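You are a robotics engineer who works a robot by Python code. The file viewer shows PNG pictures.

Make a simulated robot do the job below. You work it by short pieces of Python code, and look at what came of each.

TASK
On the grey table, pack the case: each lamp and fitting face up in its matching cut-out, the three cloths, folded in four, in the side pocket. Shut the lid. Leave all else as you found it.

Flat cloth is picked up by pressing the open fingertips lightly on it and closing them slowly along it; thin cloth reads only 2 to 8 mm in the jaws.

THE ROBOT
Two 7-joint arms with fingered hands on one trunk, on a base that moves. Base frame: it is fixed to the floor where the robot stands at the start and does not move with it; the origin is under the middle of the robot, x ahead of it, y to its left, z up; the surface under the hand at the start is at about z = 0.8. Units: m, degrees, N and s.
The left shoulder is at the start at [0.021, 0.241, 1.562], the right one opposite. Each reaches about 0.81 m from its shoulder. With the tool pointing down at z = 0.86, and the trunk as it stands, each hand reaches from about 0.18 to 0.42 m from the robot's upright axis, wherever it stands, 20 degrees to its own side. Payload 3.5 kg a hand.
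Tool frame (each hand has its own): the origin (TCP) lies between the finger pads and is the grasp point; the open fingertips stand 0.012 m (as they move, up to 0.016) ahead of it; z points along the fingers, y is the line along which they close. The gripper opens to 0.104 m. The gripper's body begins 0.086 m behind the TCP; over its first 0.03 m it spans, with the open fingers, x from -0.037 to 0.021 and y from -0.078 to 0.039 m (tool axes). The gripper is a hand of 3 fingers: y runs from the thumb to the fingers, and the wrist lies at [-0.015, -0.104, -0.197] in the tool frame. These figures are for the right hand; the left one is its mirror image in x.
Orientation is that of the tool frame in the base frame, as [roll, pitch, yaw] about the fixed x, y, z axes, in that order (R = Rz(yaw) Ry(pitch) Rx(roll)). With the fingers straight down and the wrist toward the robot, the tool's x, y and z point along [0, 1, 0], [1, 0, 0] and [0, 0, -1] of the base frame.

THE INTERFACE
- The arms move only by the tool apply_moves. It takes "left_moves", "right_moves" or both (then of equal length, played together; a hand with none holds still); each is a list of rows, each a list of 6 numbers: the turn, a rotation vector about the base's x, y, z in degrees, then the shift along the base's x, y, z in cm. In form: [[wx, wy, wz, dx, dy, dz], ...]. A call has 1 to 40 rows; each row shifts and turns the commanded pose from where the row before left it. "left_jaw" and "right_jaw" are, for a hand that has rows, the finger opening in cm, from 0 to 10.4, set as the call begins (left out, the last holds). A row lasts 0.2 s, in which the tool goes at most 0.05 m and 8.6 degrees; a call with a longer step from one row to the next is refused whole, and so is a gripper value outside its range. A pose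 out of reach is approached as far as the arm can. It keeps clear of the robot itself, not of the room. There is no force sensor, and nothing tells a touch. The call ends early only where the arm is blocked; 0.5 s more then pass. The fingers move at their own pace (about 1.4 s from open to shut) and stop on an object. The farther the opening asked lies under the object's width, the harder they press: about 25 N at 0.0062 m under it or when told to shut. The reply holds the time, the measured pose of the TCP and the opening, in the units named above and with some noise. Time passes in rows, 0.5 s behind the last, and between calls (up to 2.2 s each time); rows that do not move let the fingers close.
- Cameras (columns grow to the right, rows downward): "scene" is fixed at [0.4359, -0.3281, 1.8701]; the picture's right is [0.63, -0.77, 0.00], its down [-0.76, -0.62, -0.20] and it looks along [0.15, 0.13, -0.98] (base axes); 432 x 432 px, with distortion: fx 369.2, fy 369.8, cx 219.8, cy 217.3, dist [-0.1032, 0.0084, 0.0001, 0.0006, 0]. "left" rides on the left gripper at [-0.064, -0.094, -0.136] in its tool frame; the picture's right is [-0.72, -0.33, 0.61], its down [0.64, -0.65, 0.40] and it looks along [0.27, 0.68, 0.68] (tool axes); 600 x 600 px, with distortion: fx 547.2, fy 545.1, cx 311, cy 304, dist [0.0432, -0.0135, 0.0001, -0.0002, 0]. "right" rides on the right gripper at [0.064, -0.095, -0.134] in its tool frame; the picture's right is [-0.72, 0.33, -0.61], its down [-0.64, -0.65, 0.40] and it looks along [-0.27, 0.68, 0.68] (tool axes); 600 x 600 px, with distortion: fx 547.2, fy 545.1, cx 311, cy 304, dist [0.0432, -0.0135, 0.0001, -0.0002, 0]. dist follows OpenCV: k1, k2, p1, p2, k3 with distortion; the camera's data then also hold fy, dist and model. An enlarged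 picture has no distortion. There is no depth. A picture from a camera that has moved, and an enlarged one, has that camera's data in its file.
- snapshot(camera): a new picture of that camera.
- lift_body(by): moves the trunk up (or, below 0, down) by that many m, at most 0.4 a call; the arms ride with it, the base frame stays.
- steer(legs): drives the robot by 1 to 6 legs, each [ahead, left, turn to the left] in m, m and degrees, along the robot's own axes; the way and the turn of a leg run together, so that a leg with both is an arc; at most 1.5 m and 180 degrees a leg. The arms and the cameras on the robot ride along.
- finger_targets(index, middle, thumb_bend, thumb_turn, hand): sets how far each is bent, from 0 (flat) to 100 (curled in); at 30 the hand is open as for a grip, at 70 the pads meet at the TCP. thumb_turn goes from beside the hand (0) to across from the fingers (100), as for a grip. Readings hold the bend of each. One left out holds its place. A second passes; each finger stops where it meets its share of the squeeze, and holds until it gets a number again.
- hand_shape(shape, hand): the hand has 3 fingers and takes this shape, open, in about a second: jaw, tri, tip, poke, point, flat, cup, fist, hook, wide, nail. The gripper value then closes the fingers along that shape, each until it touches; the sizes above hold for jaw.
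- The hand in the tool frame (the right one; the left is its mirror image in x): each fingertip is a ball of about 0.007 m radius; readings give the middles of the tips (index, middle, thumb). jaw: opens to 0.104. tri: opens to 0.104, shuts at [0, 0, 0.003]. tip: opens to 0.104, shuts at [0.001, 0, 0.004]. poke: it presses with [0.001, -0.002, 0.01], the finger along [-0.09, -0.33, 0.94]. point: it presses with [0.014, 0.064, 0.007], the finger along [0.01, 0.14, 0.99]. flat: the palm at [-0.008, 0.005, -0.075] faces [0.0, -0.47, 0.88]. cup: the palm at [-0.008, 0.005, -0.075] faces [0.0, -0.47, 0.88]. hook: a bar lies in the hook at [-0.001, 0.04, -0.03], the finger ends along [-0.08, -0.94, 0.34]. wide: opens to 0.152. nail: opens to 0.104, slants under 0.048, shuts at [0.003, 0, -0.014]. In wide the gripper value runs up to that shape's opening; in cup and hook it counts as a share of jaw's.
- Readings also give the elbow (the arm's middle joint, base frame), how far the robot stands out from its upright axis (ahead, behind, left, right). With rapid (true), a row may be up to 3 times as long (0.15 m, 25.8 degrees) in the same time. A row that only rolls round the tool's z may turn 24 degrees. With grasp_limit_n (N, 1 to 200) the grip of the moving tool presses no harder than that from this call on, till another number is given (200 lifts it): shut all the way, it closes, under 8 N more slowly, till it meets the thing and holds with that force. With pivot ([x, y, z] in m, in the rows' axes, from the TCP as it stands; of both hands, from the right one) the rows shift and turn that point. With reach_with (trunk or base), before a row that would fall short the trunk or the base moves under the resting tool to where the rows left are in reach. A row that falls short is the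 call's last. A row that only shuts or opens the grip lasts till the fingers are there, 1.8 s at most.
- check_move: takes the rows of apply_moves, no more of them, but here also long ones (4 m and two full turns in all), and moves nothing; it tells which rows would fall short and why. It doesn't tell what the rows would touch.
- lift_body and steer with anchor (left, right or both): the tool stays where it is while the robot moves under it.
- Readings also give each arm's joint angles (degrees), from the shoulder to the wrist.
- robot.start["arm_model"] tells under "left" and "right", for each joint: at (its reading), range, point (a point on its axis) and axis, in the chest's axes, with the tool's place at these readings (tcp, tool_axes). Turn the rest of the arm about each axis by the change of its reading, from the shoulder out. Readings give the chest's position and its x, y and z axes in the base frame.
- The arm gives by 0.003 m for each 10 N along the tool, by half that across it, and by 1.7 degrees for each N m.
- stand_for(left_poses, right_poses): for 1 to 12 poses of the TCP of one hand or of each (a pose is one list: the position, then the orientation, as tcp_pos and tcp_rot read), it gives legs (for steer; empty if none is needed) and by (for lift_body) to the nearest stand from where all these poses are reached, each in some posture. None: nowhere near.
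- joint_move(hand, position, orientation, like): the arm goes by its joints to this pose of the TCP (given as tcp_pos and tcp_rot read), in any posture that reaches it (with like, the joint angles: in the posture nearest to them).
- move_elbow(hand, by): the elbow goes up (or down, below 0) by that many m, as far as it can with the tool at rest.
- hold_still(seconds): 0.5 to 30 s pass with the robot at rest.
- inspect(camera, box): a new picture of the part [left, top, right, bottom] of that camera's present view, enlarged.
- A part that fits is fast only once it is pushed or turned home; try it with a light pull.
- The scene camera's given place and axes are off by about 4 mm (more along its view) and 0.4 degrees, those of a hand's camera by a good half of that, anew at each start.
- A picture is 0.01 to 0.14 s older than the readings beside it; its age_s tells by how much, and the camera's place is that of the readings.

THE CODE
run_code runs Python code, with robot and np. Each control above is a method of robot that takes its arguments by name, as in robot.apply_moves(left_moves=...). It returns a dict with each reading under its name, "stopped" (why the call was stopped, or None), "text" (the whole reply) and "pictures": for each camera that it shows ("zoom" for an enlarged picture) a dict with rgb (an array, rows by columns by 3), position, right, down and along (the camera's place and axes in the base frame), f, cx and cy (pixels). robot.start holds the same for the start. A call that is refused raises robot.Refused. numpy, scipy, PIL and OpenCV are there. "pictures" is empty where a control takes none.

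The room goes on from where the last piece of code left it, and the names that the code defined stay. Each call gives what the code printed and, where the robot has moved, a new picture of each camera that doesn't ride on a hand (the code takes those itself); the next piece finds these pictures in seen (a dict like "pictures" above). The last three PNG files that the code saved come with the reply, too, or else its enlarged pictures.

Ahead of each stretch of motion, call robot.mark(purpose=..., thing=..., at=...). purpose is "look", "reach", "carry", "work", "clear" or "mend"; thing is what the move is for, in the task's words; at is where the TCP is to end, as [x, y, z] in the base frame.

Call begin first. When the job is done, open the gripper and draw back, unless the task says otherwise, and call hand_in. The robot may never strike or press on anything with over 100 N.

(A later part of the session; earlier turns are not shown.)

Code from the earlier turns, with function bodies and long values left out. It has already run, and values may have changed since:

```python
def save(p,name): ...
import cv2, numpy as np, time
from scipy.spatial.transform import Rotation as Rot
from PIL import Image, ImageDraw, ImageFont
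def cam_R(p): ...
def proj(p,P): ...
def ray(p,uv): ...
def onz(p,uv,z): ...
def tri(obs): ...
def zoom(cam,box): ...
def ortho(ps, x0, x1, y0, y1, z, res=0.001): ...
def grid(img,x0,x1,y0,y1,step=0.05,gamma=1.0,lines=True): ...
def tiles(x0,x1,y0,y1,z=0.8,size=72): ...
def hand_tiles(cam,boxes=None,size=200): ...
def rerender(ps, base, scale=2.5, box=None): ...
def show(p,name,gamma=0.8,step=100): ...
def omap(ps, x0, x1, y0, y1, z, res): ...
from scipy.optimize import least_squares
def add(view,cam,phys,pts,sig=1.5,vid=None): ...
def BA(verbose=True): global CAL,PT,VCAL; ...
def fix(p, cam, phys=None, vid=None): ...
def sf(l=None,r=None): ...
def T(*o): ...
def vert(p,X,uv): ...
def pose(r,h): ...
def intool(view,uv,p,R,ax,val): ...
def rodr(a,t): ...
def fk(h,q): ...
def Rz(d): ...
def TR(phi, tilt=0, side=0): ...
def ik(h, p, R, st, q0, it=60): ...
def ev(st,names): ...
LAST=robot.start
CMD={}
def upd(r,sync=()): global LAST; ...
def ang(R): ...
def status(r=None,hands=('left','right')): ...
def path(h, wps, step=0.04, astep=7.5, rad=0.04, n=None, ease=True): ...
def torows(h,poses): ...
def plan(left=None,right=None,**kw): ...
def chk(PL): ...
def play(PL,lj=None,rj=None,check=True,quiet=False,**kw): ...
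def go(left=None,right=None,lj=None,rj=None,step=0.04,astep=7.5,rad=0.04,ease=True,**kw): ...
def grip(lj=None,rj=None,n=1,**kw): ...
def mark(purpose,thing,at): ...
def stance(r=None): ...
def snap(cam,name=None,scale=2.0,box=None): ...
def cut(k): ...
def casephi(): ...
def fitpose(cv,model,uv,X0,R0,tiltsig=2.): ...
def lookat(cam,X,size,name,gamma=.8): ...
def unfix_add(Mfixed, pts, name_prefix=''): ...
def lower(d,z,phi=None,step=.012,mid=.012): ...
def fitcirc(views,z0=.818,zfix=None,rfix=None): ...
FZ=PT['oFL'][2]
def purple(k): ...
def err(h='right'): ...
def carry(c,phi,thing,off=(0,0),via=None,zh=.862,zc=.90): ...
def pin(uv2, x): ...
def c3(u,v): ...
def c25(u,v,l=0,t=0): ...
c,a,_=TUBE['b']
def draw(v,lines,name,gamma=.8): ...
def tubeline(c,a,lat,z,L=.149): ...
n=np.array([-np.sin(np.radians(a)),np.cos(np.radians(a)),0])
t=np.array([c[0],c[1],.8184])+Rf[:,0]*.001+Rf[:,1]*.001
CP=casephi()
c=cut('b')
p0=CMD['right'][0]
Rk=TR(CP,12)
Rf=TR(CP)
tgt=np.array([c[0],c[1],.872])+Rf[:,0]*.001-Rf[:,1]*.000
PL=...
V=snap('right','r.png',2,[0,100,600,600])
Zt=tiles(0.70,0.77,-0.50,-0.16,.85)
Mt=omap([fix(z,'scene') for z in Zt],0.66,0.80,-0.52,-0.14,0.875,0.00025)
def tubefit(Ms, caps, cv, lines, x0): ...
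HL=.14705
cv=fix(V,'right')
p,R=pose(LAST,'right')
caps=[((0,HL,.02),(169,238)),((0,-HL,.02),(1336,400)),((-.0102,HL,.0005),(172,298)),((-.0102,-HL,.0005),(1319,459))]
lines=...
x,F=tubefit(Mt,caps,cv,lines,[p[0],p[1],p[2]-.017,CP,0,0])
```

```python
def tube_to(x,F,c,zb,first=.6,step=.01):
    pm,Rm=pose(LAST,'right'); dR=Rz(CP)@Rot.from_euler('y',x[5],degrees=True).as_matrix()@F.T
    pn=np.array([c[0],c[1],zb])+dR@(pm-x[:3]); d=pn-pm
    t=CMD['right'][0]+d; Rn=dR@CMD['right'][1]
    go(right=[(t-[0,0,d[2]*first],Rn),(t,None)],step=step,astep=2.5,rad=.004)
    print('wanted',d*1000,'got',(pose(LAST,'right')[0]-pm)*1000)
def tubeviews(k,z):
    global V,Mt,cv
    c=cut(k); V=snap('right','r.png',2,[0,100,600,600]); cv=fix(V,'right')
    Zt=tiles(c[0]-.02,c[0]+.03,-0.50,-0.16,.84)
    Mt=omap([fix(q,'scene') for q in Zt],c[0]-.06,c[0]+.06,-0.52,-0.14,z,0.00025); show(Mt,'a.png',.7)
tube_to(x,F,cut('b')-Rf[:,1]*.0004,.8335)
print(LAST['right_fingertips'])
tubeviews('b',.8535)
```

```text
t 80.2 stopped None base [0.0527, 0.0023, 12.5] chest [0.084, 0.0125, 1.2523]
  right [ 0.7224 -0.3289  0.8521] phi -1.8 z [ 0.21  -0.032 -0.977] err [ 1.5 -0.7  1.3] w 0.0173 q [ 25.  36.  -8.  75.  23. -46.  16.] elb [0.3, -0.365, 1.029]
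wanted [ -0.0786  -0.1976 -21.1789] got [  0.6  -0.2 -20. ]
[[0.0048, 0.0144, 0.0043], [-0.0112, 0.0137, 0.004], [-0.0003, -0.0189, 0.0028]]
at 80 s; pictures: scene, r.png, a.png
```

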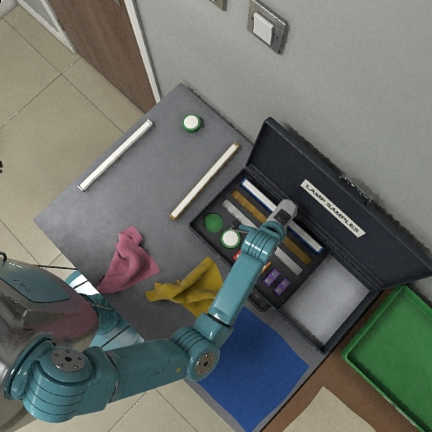

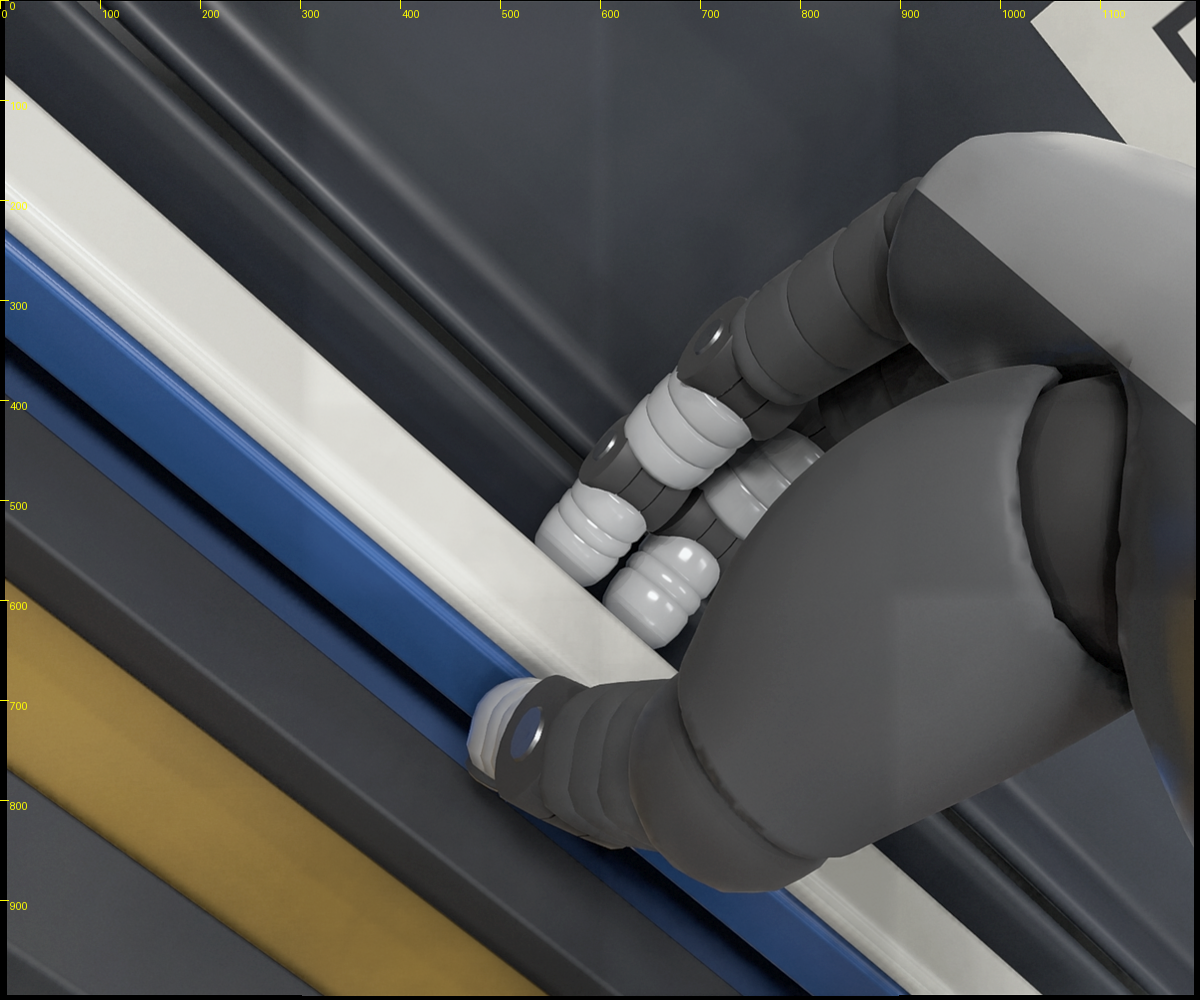

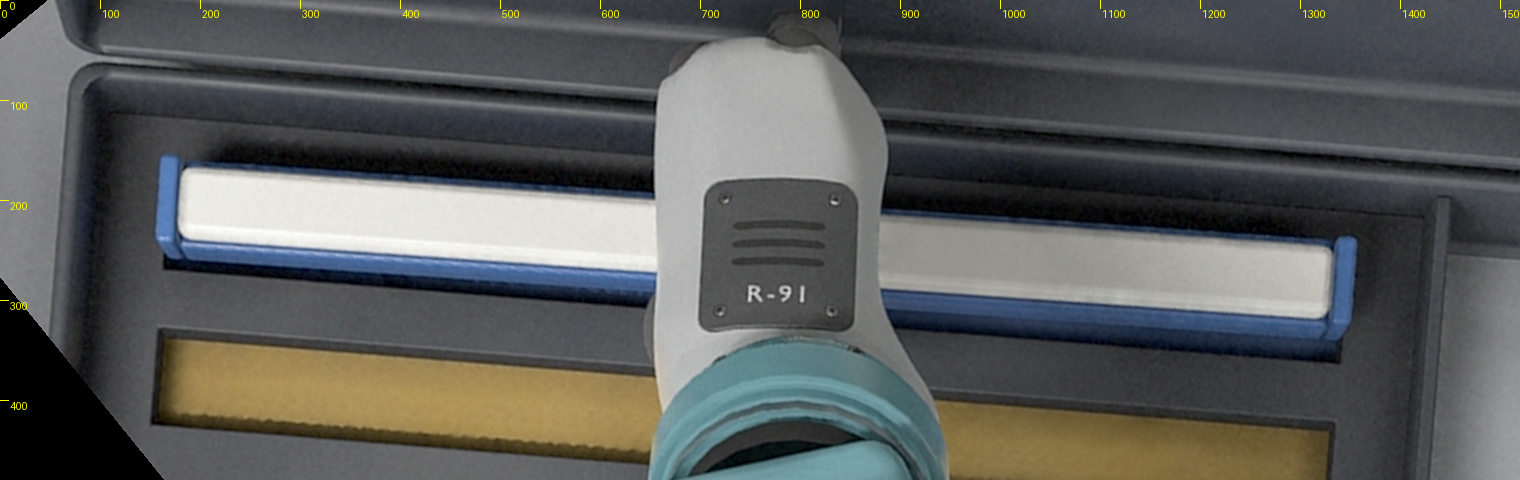

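```python
p,R=pose(LAST,'right')
caps=[((0,HL,.02),(167.5,198)),((0,-HL,.02),(1344,280)),((-.0102,HL,.0005),(174,258)),((-.0102,-HL,.0005),(1333,338))]
lines=[((.008,.019),[(5,76),(535,537),(1042,993)]),((-.008,.014),[(5,229),(533,677),(905,992)]),((-.0098,0),[(5,337),(468,713),(812,994)])]
x,F=tubefit(Mt,caps,cv,lines,[p[0],p[1],p[2]-.017,CP,0,0]); print(p,cut('b'))
print(onz(Mt,[(163,268),(1341,363)],FZ),PT['bNL'],PT['bNR'])
for X in onz(cv,[(5,392),(742,994)],FZ): print((X-PT['bNL'])@Rf[:,1])
tips=np.array(LAST['right_fingertips'])@R.T+p; print(tips,(tips-cut('b'))@Rf[:,1])
```

```text
bottom centre [ 0.7214 -0.3291  0.8344] yaw -4.01 pitch(left up) -0.19 roll -2.28 res 0.88
[ 0.7224 -0.3289  0.8521] [ 0.7209 -0.329   0.8276]
[[ 0.7209 -0.1771  0.8274]
 [ 0.6966 -0.4791  0.8274]] [ 0.7208 -0.1773  0.8276] [ 0.6968 -0.4786  0.8276]
-8.684471288499741e-05
-0.00016570940477748645
[[ 0.7375 -0.3247  0.8508]
 [ 0.7362 -0.3406  0.8514]
 [ 0.7045 -0.3287  0.8454]] [ 0.0162  0.0162 -0.0164]
at 80 s; pictures: none, as the robot has not moved
```

```python
tube_to(x,F,cut('b')-Rf[:,1]*.0005,.8255,first=.7,step=.005)
print(LAST['right_fingertips'])
tubeviews('b',.8455)
```

```text
t 81.0 stopped None base [0.0526, 0.0023, 12.5] chest [0.0827, 0.013, 1.2524]
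  right [ 0.7207 -0.328   0.8473] phi -2.2 z [ 0.222 -0.035 -0.974] err [0.7 0.1 5.4] w 0.0173 q [ 25.  35.  -7.  75.  21. -45.  17.] elb [0.297, -0.362, 1.025]
wanted [-0.9528  0.0819 -8.935 ] got [-1.7  0.9 -4.8]
[[0.0054, 0.0131, 0.0035], [-0.011, 0.012, 0.0035], [-0.0009, -0.0197, 0.0034]]
at 81 s; pictures: scene, r.png, a.png
```

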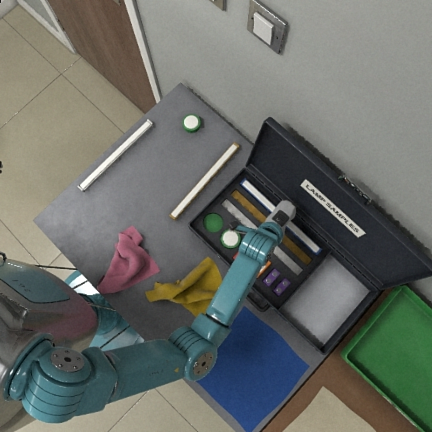

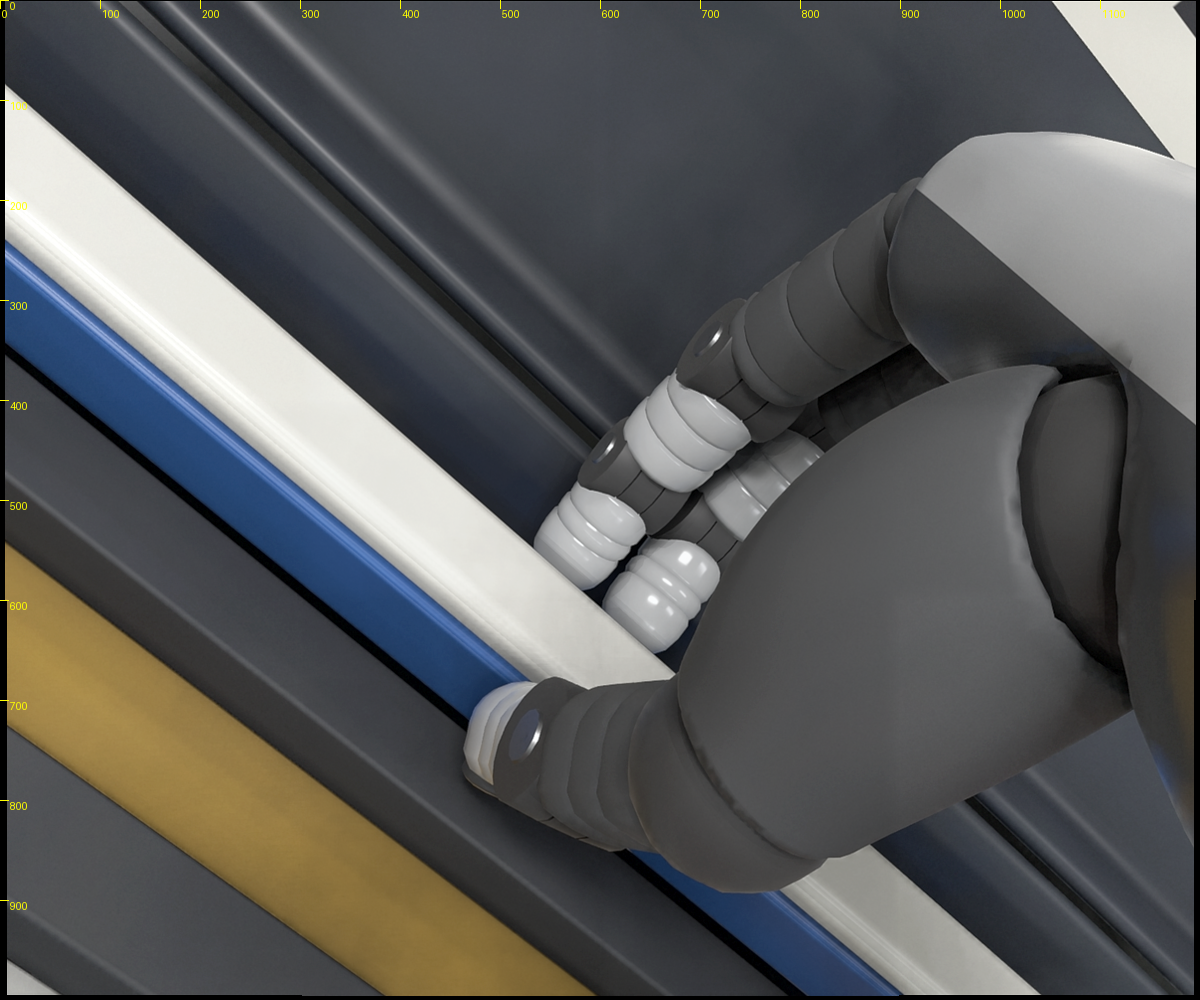

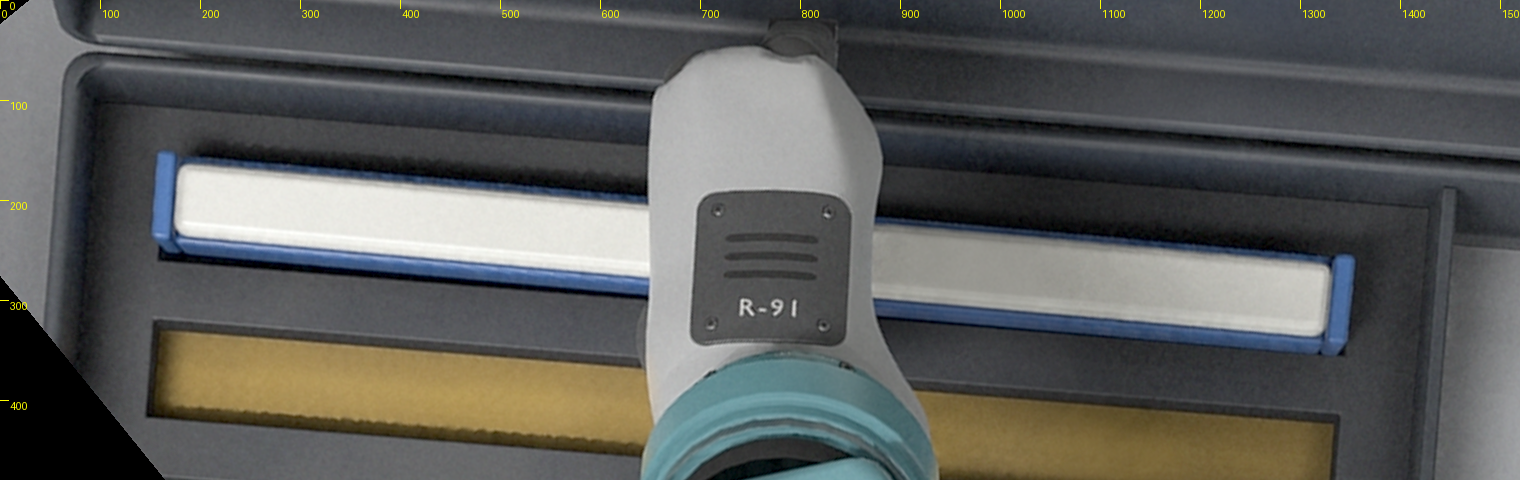

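```python
p,R=pose(LAST,'right')
caps=[((0,HL,.02),(163.5,195)),((0,-HL,.02),(1342,298)),((-.0102,HL,.0005),(169,251)),((-.0102,-HL,.0005),(1331,354))]
lines=[((.008,.019),[(5,86),(535,540),(1040,993)]),((-.008,.014),[(5,240),(528,681),(903,993)]),((-.0098,0),[(5,345),(465,718),(806,994)])]
x,F=tubefit(Mt,caps,cv,lines,[p[0],p[1],p[2]-.017,CP,0,0]); print(p,cut('b'))
for s in (1,-1): print('end',(x[:3]+F[:,1]*HL*s-cut('b'))@Rz(CP))
print(onz(Mt,[(158,260),(1346,356)],FZ),PT['bNL'],PT['bNR'])
```

```text
bottom centre [ 0.7193 -0.3282  0.8297] yaw -5.35 pitch(left up) -1.31 roll -3.91 res 1.25
[ 0.7207 -0.328   0.8473] [ 0.7209 -0.329   0.8276]
end [ 0.0002  0.1476 -0.0013]
end [-0.0037 -0.1464  0.0054]
[[ 0.7207 -0.177   0.8274]
 [ 0.6963 -0.4792  0.8274]] [ 0.7208 -0.1773  0.8276] [ 0.6968 -0.4786  0.8276]
at 81 s; pictures: none, as the robot has not moved
```

```python
t=CMD['right'][0]+[-.0003,0,.0055]
dR=Rot.from_rotvec(Rf[:,1]*np.radians(.5)).as_matrix()
go(right=[(t,dR@CMD['right'][1])],step=.004)
print(LAST['right_fingertips'])
tubeviews('b',.8505)
```

```text
t 81.6 stopped None base [0.0527, 0.0023, 12.5] chest [0.0836, 0.0126, 1.2522]
  right [ 0.7203 -0.328   0.8479] phi -2.3 z [ 0.216 -0.021 -0.976] err [0.6 0.1 0.5] w 0.017 q [ 25.  36.  -7.  75.  23. -45.  17.] elb [0.297, -0.364, 1.026]
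[[0.0054, 0.0131, 0.0035], [-0.011, 0.012, 0.0035], [-0.0009, -0.0197, 0.0034]]
at 82 s; pictures: scene, r.png, a.png
```

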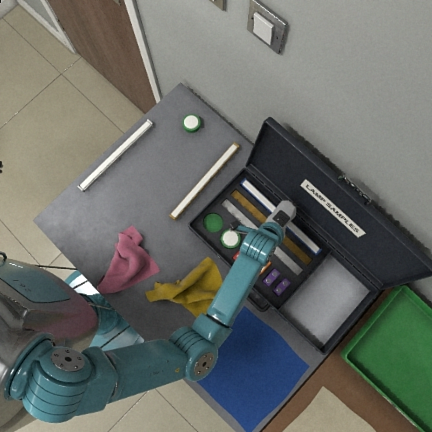

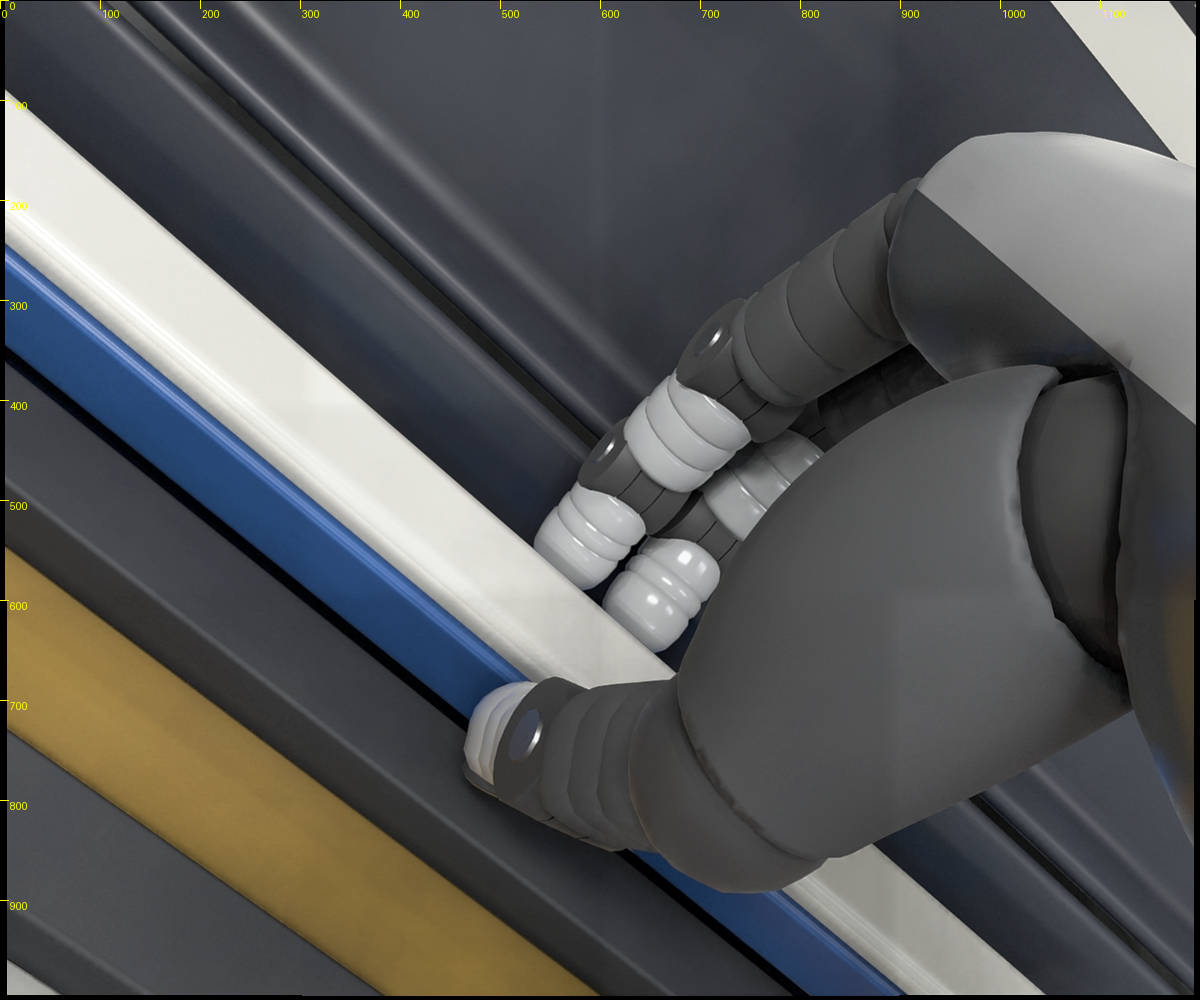

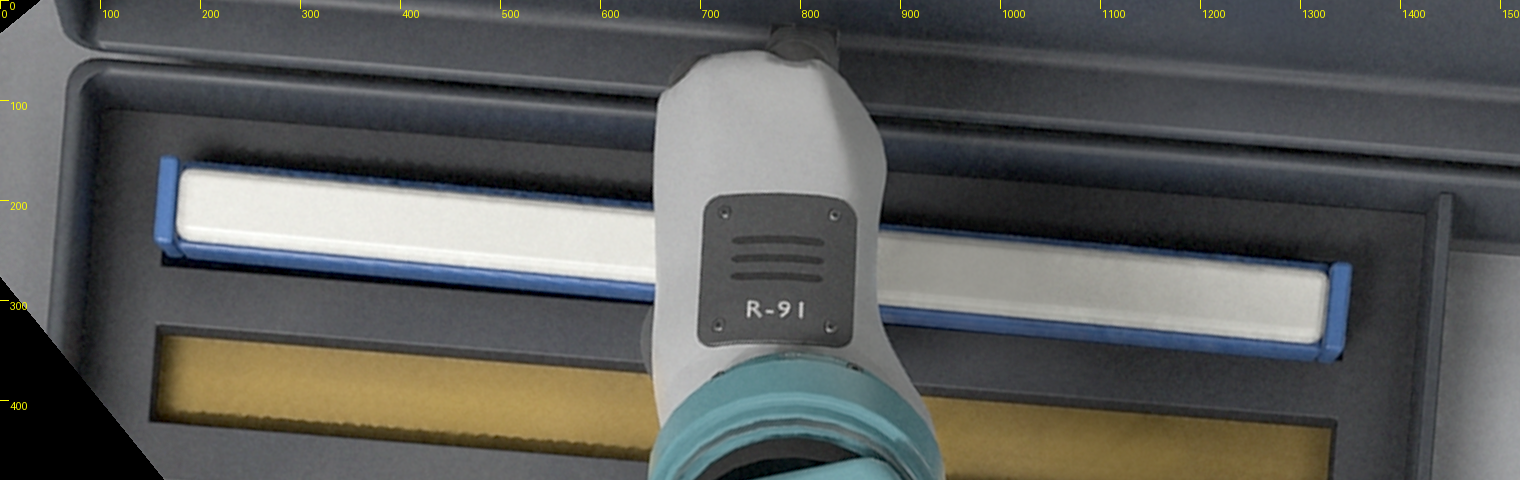

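```python
piv=cut('b')+Rf[:,0]*.147; piv[2]=.848
pc=CMD['right'][0]; dR=Rz(.6); dT=Rot.from_rotvec(-Rf[:,0]*np.radians(1.5)).as_matrix()
t=piv+dR@(pc-piv)+[-.0005,0,.0005]
go(right=[(t,dT@dR@CMD['right'][1])],step=.004)
print(LAST['right_fingertips'])
tubeviews('b',.8505)
```

```text
t 82.2 stopped None base [0.0527, 0.0023, 12.5] chest [0.0837, 0.0125, 1.2522]
  right [ 0.7208 -0.3286  0.8483] phi -1.6 z [ 0.231 -0.021 -0.973] err [ 0.1 -0.3  0.4] w 0.017 q [ 24.  36.  -7.  75.  23. -44.  16.] elb [0.295, -0.366, 1.026]
[[0.0061, 0.0128, 0.0032], [-0.011, 0.012, 0.0035], [-0.0009, -0.0197, 0.0034]]
at 82 s; pictures: scene, r.png, a.png
```

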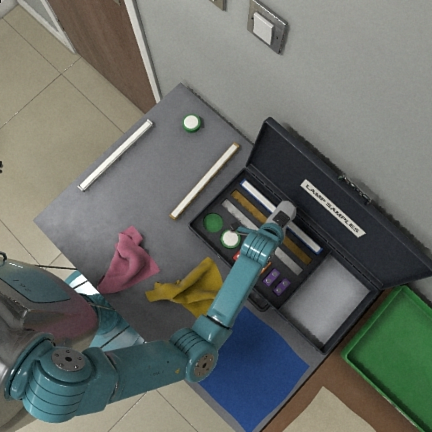

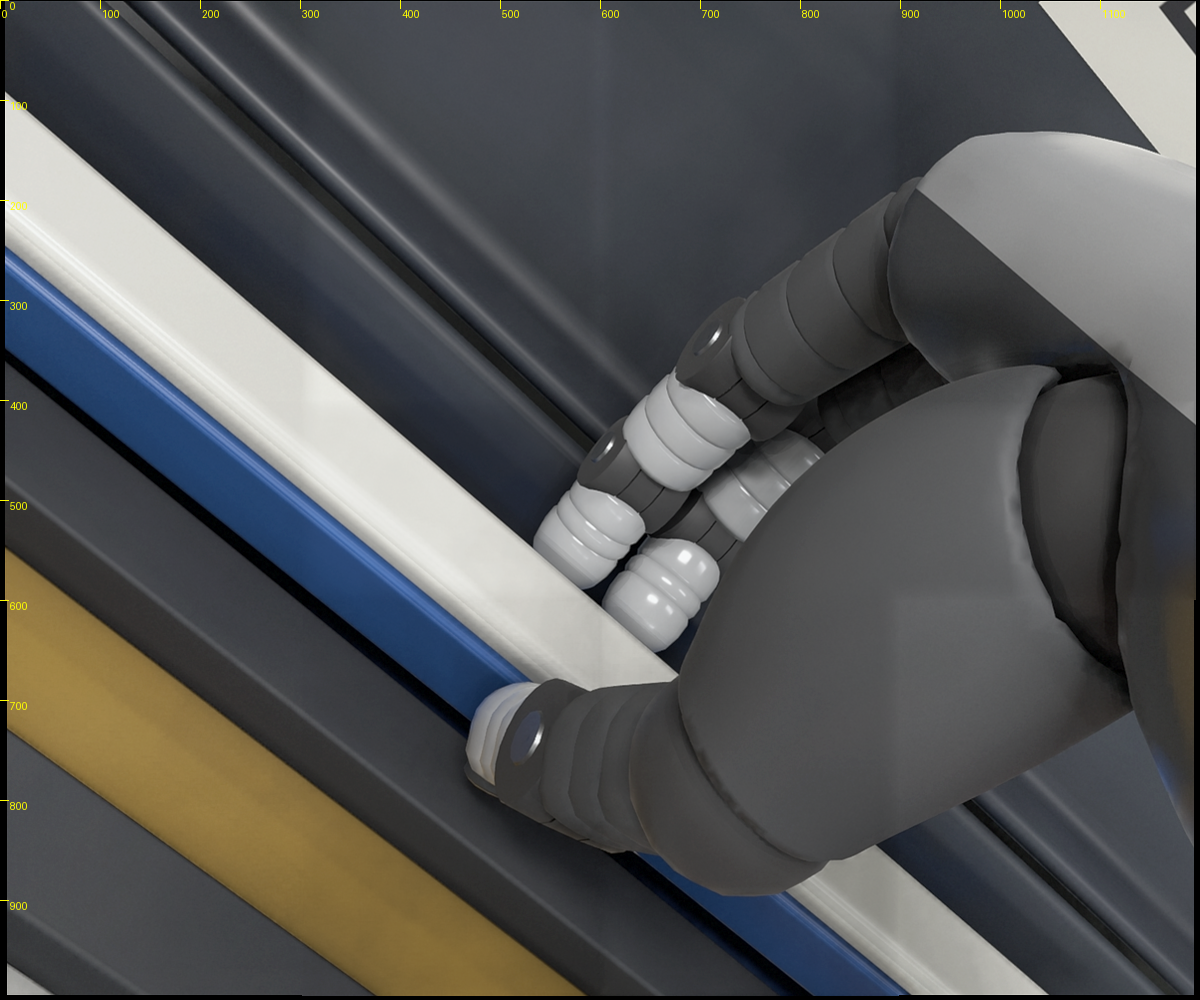

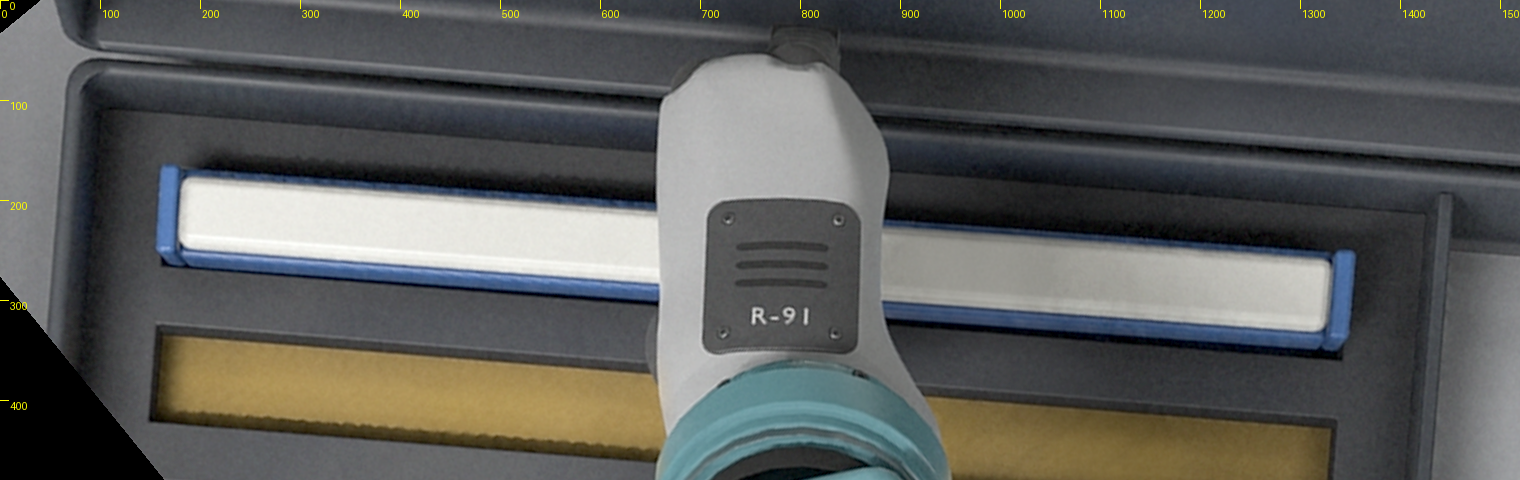

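```python
go(right=[(CMD['right'][0]+Rf[:,1]*.0014+[0,.0003,.0012],Rz(-.3)@CMD['right'][1])],step=.004)
print(LAST['right_fingertips'])
tubeviews('b',.8505)
im=Image.open('a.png'); o=Image.new('RGB',(1200,600)); o.paste(im.crop((120,130,270,330)).resize((450,600),Image.BICUBIC),(0,0)); o.paste(im.crop((1240,210,1390,410)).resize((450,600),Image.BICUBIC),(600,0)); o.save('b.png')
```

```text
t 82.6 stopped None base [0.0526, 0.0023, 12.5] chest [0.0835, 0.0126, 1.2523]
  right [ 0.7215 -0.3283  0.8486] phi -2.1 z [ 0.231 -0.025 -0.973] err [-0.6 -0.2 -0.5] w 0.0173 q [ 24.  36.  -7.  75.  22. -44.  17.] elb [0.296, -0.364, 1.025]
[[0.0058, 0.0127, 0.0025], [-0.011, 0.012, 0.0035], [-0.0009, -0.0197, 0.0034]]
at 83 s; pictures: scene, r.png, a.png, b.png
```

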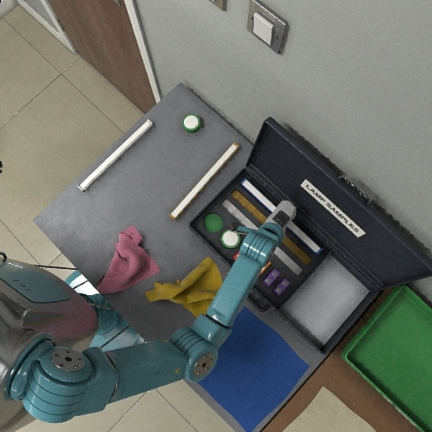

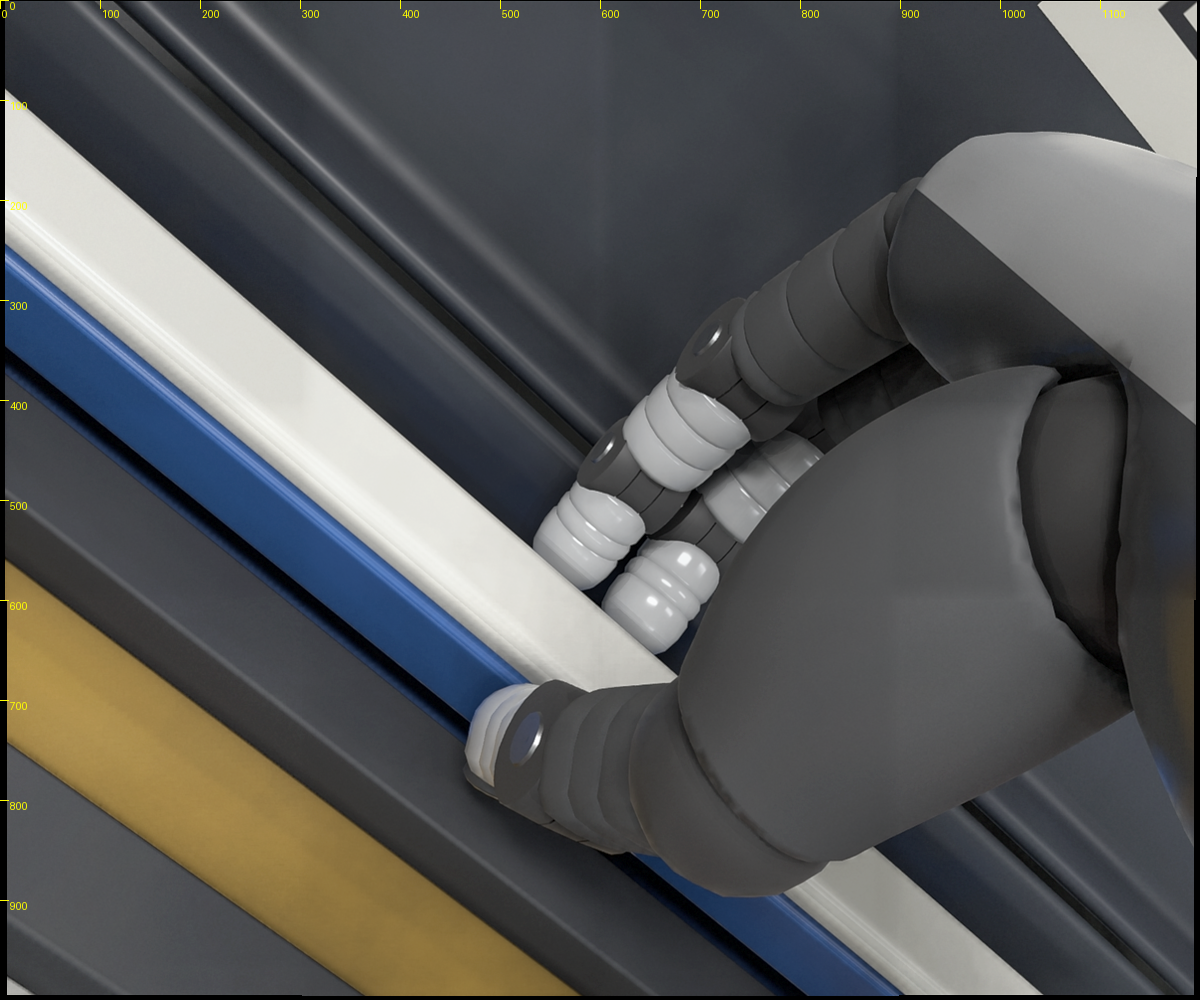

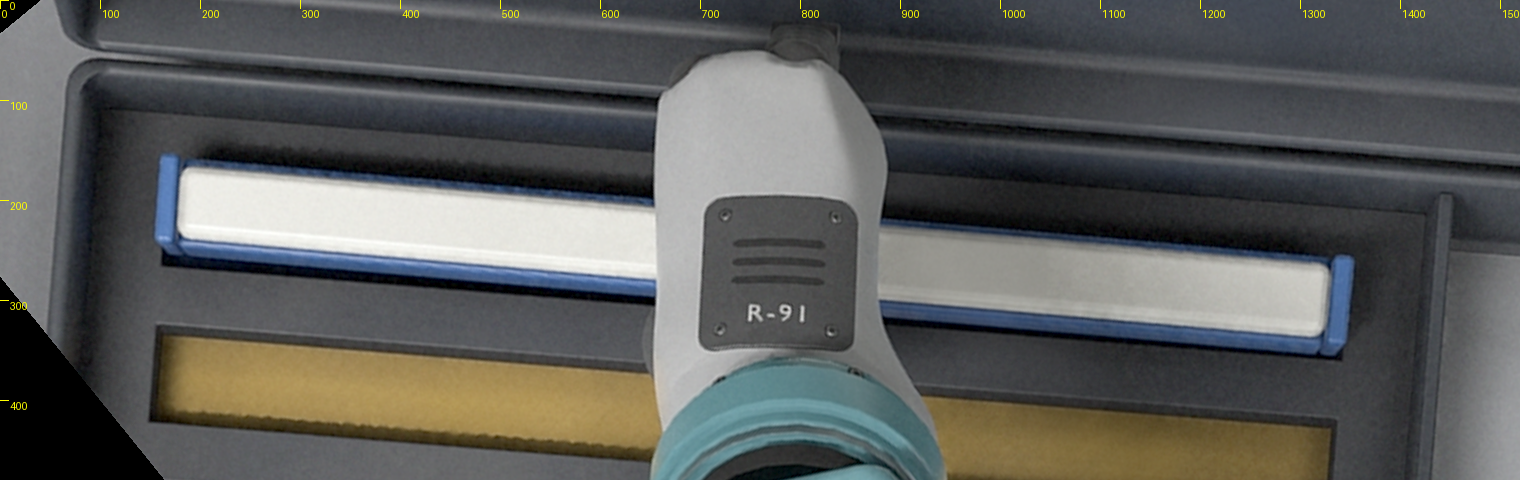

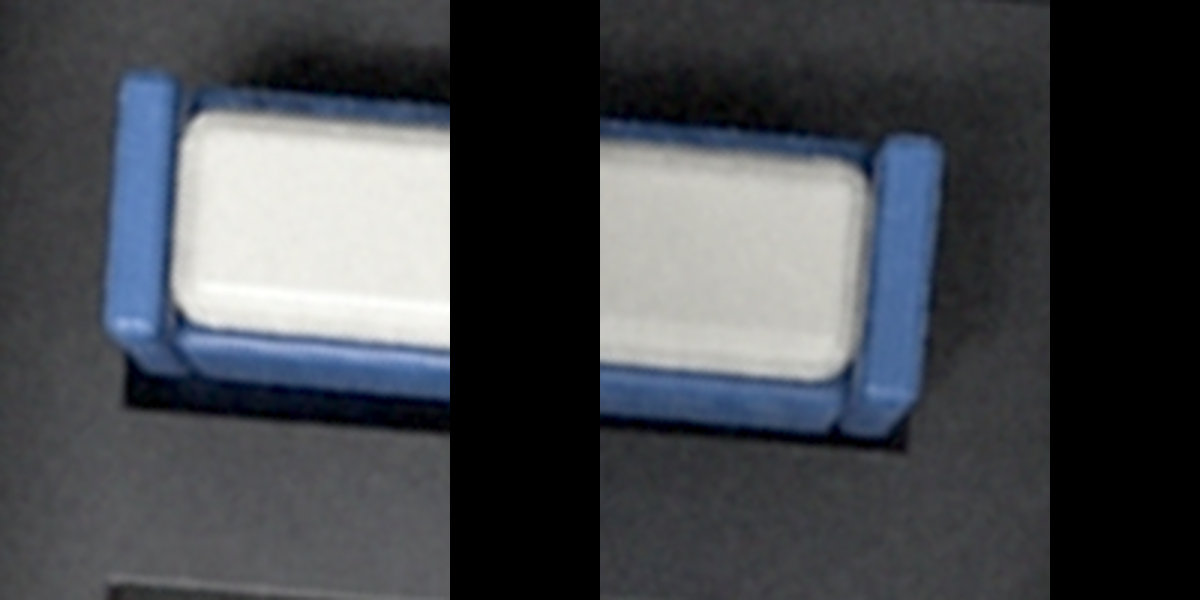

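```python
mark('clear','blue tube lamp',CMD['right'][0]+[-.01,0,.05])
pc,Rc=CMD['right']
play({'right':[(pc+[0,0,.0005],Rz(.12)@Rc),(pc+[0,0,.002],Rz(.12)@Rc),(pc+[0,0,.004],Rz(.12)@Rc)]},rj=2.6,check=False)
print(LAST['right_fingertips'])
tubeviews('b',.838)
```

```text
t 83.7 stopped None base [0.0527, 0.0023, 12.5] chest [0.0838, 0.0126, 1.2523]
  right [ 0.7229 -0.3285  0.8533] phi -2.1 z [ 0.233 -0.023 -0.972] err [ 0.8 -0.4  0.2] w 0.0278 q [ 24.  36.  -7.  76.  22. -45.  17.] elb [0.297, -0.365, 1.027]
[[0.0069, 0.0182, 0.0033], [-0.0112, 0.0179, 0.0029], [-0.0002, -0.0233, 0.0026]]
at 84 s; pictures: scene, r.png, a.png
```

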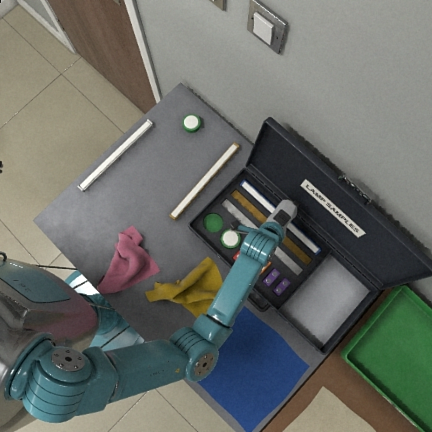

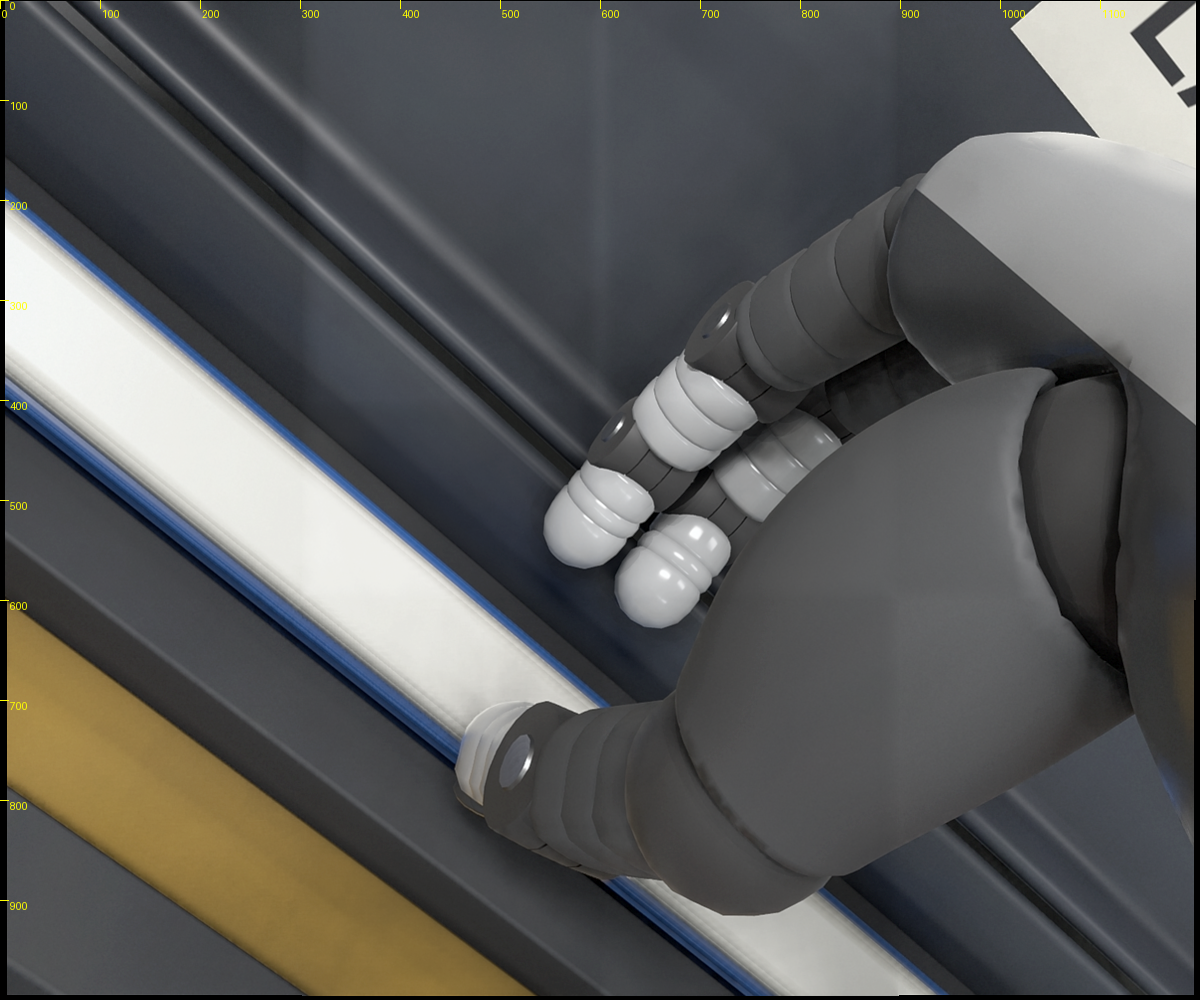

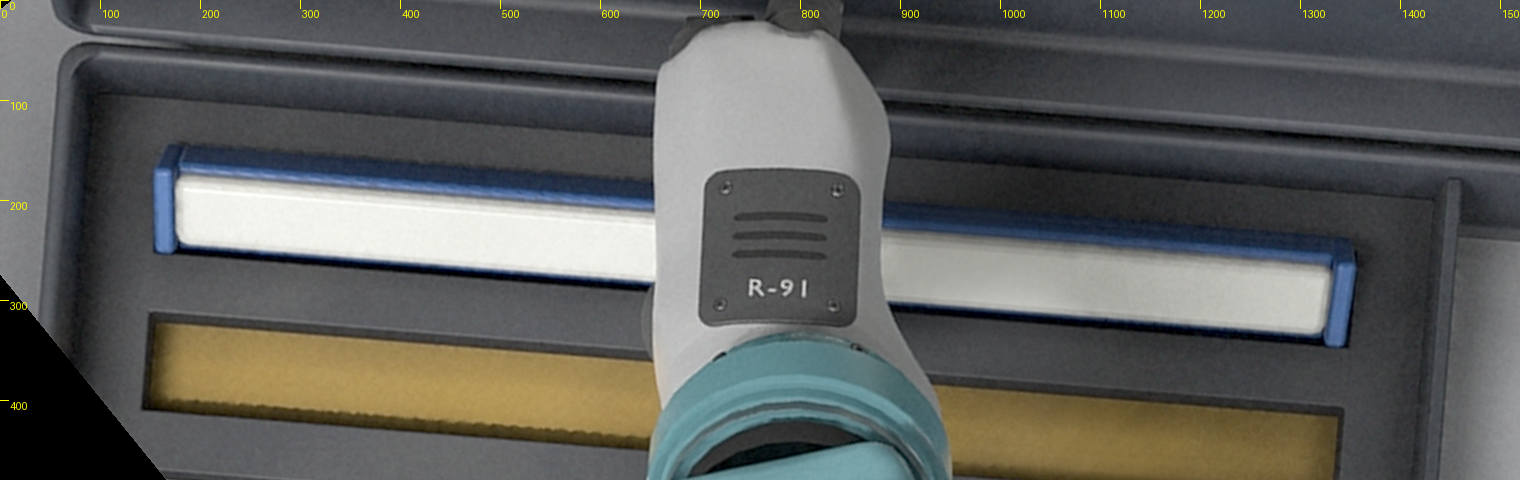

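```python
p,R=pose(LAST,'right')
c=cut('b'); 
A=[lookat('scene',c+Rf[:,0]*s*.147,36,None) for s in (1,-1)]
A=[[fix(lookat('scene',c+Rf[:,0]*s*.147,72,None),'scene') for i in range(6)] for s in (1,-1)]
ME=[]
for s,a in zip((1,-1),A):
    e=c+Rf[:,0]*s*.147; ME.append(omap(a,e[0]-.03,e[0]+.03,e[1]-.025,e[1]+.025,FZ,.0001))
o=np.hstack([m['rgb'] for m in ME]); show(dict(rgb=o),'b.png',.55)
caps=[((0,HL,.02),(162,210)),((0,-HL,.02),(1340,304)),((.0102,HL,.0005),(175,146)),((.0102,-HL,.0005),(1343,241))]
def tubefit2(Ms,caps,cv,lines,x0):
    def frame(x): return Rz(x[3])@Rot.from_euler('x',x[4],degrees=True).as_matrix()@Rot.from_euler('y',x[5],degrees=True).as_matrix()
    def res(x):
        F=frame(x); e=[]
        for m,uv in caps:
            X=x[:3]+F@np.array(m); d=ray(Ms,uv)[0]; v=X-Ms['position']; e+=list((v-d*(v@d))*1000)
        for (b,z),uvs in lines:
            X=x[:3]+F@np.array([b,0,z])
            for uv in uvs:
                n=np.cross(ray(cv,uv)[0],F[:,1]); n/=np.linalg.norm(n); e.append((X-cv['position'])@n*1000)
        return np.array(e)
    r=least_squares(res,x0,x_scale=[.001]*3+[1]*3); F=frame(r.x)
    print('bottom centre',r.x[:3],'yaw %.2f pitch(left up) %.2f roll %.2f'%tuple(r.x[3:]),'res',np.abs(r.fun).max().round(2)); return r.x,F
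lines=[((.0095,.0135),[(5,189),(608,704),(947,993)]),((-.008,.014),[(5,375),(460,750),(762,993)])]
x,F=tubefit2(Mt,caps,cv,lines,[c[0],c[1],.822,CP,0,-30])
for s in (1,-1):
    for nm,m in dict(farbot=(.0107,0),nearbot=(-.0107,0),fartop=(.0107,.02),neartop=(-.0107,.02)).items(): print(s,nm,((x[:3]+F@np.array([m[0],s*.149,m[1]])-c)@Rz(CP)*1000).round(1))
```

```text
bottom centre [ 0.7268 -0.329   0.8241] yaw -4.63 pitch(left up) -0.02 roll -36.04 res 1.89
1 farbot [ 14.6 149.5   2.7]
1 nearbot [ -2.7 149.5  -9.9]
1 fartop [  2.8 149.5  18.9]
1 neartop [-14.5 149.5   6.3]
-1 farbot [  14.4 -148.5    2.8]
-1 nearbot [  -2.9 -148.5   -9.8]
-1 fartop [   2.6 -148.5   19. ]
-1 neartop [ -14.7 -148.5    6.4]
at 84 s; pictures: b.png
```

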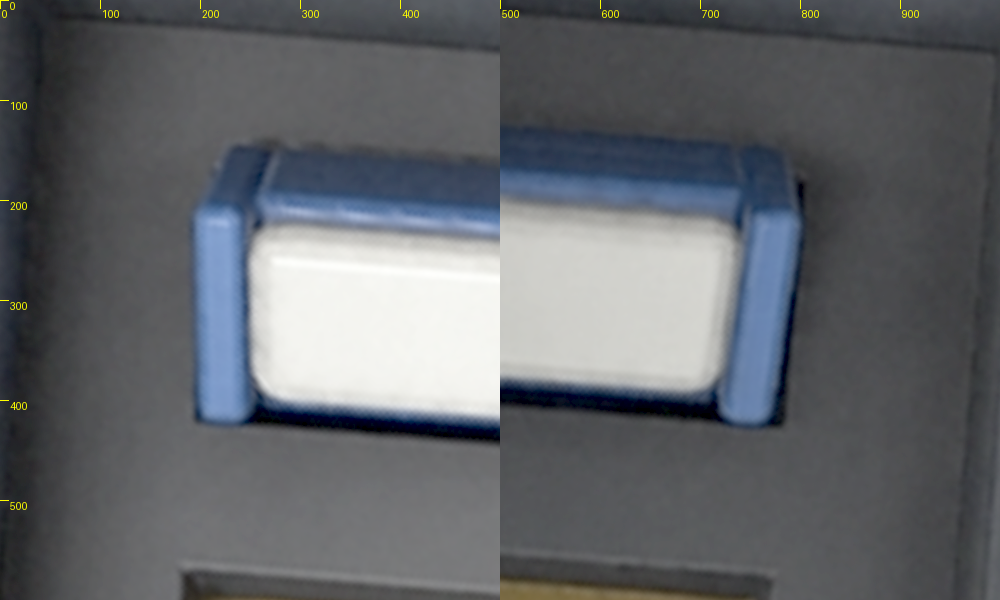

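```python
c=cut('b'); Rf=TR(CP)
mark('mend','blue tube lamp',c-Rf[:,1]*.047-Rf[:,0]*.014+[0,0,.008])
pc=CMD['right'][0]
t=c-Rf[:,1]*.050-Rf[:,0]*.014; t[2]=.875
go(right=[(pc+[-.004,0,.022],None),(t,Rf)],step=.025)
r=upd(robot.hand_shape(shape='point',hand='right')); print(r['right_fingertips'],r['right_bend']); status(r,('right',))
V=snap('right','r.png',2,[0,100,600,600])
Z=lookat('scene',t+[.04,0,0],72,'a.png',.6)
```

```text
t 85.0 stopped None base [0.0527, 0.0023, 12.5] chest [0.084, 0.0126, 1.2522]
  right [ 0.6707 -0.3391  0.876 ] phi -4.9 z [ 0.005 -0.004 -1.   ] err [ 0.7 -0.1  1. ] w 0.0269 q [ 23.  41.  -5.  86.  30. -66.  20.] elb [0.29, -0.39, 1.041]
[[0.0144, 0.0653, -0.0019], [-0.0102, -0.0069, -0.0552], [0.018, 0.0318, -0.0259]] [27.0, 98.0, 100.0, 63.0]
t 86.6 stopped None base [0.0527, 0.0023, 12.5] chest [0.0841, 0.0126, 1.2522]
  right [ 0.6711 -0.339   0.8759] phi -4.9 z [ 0.003 -0.004 -1.   ] err [ 1.1 -0.   0.9] w 0.0 q [ 23.  41.  -5.  86.  30. -66.  20.] elb [0.291, -0.39, 1.041]
at 87 s; pictures: scene, r.png, a.png
```

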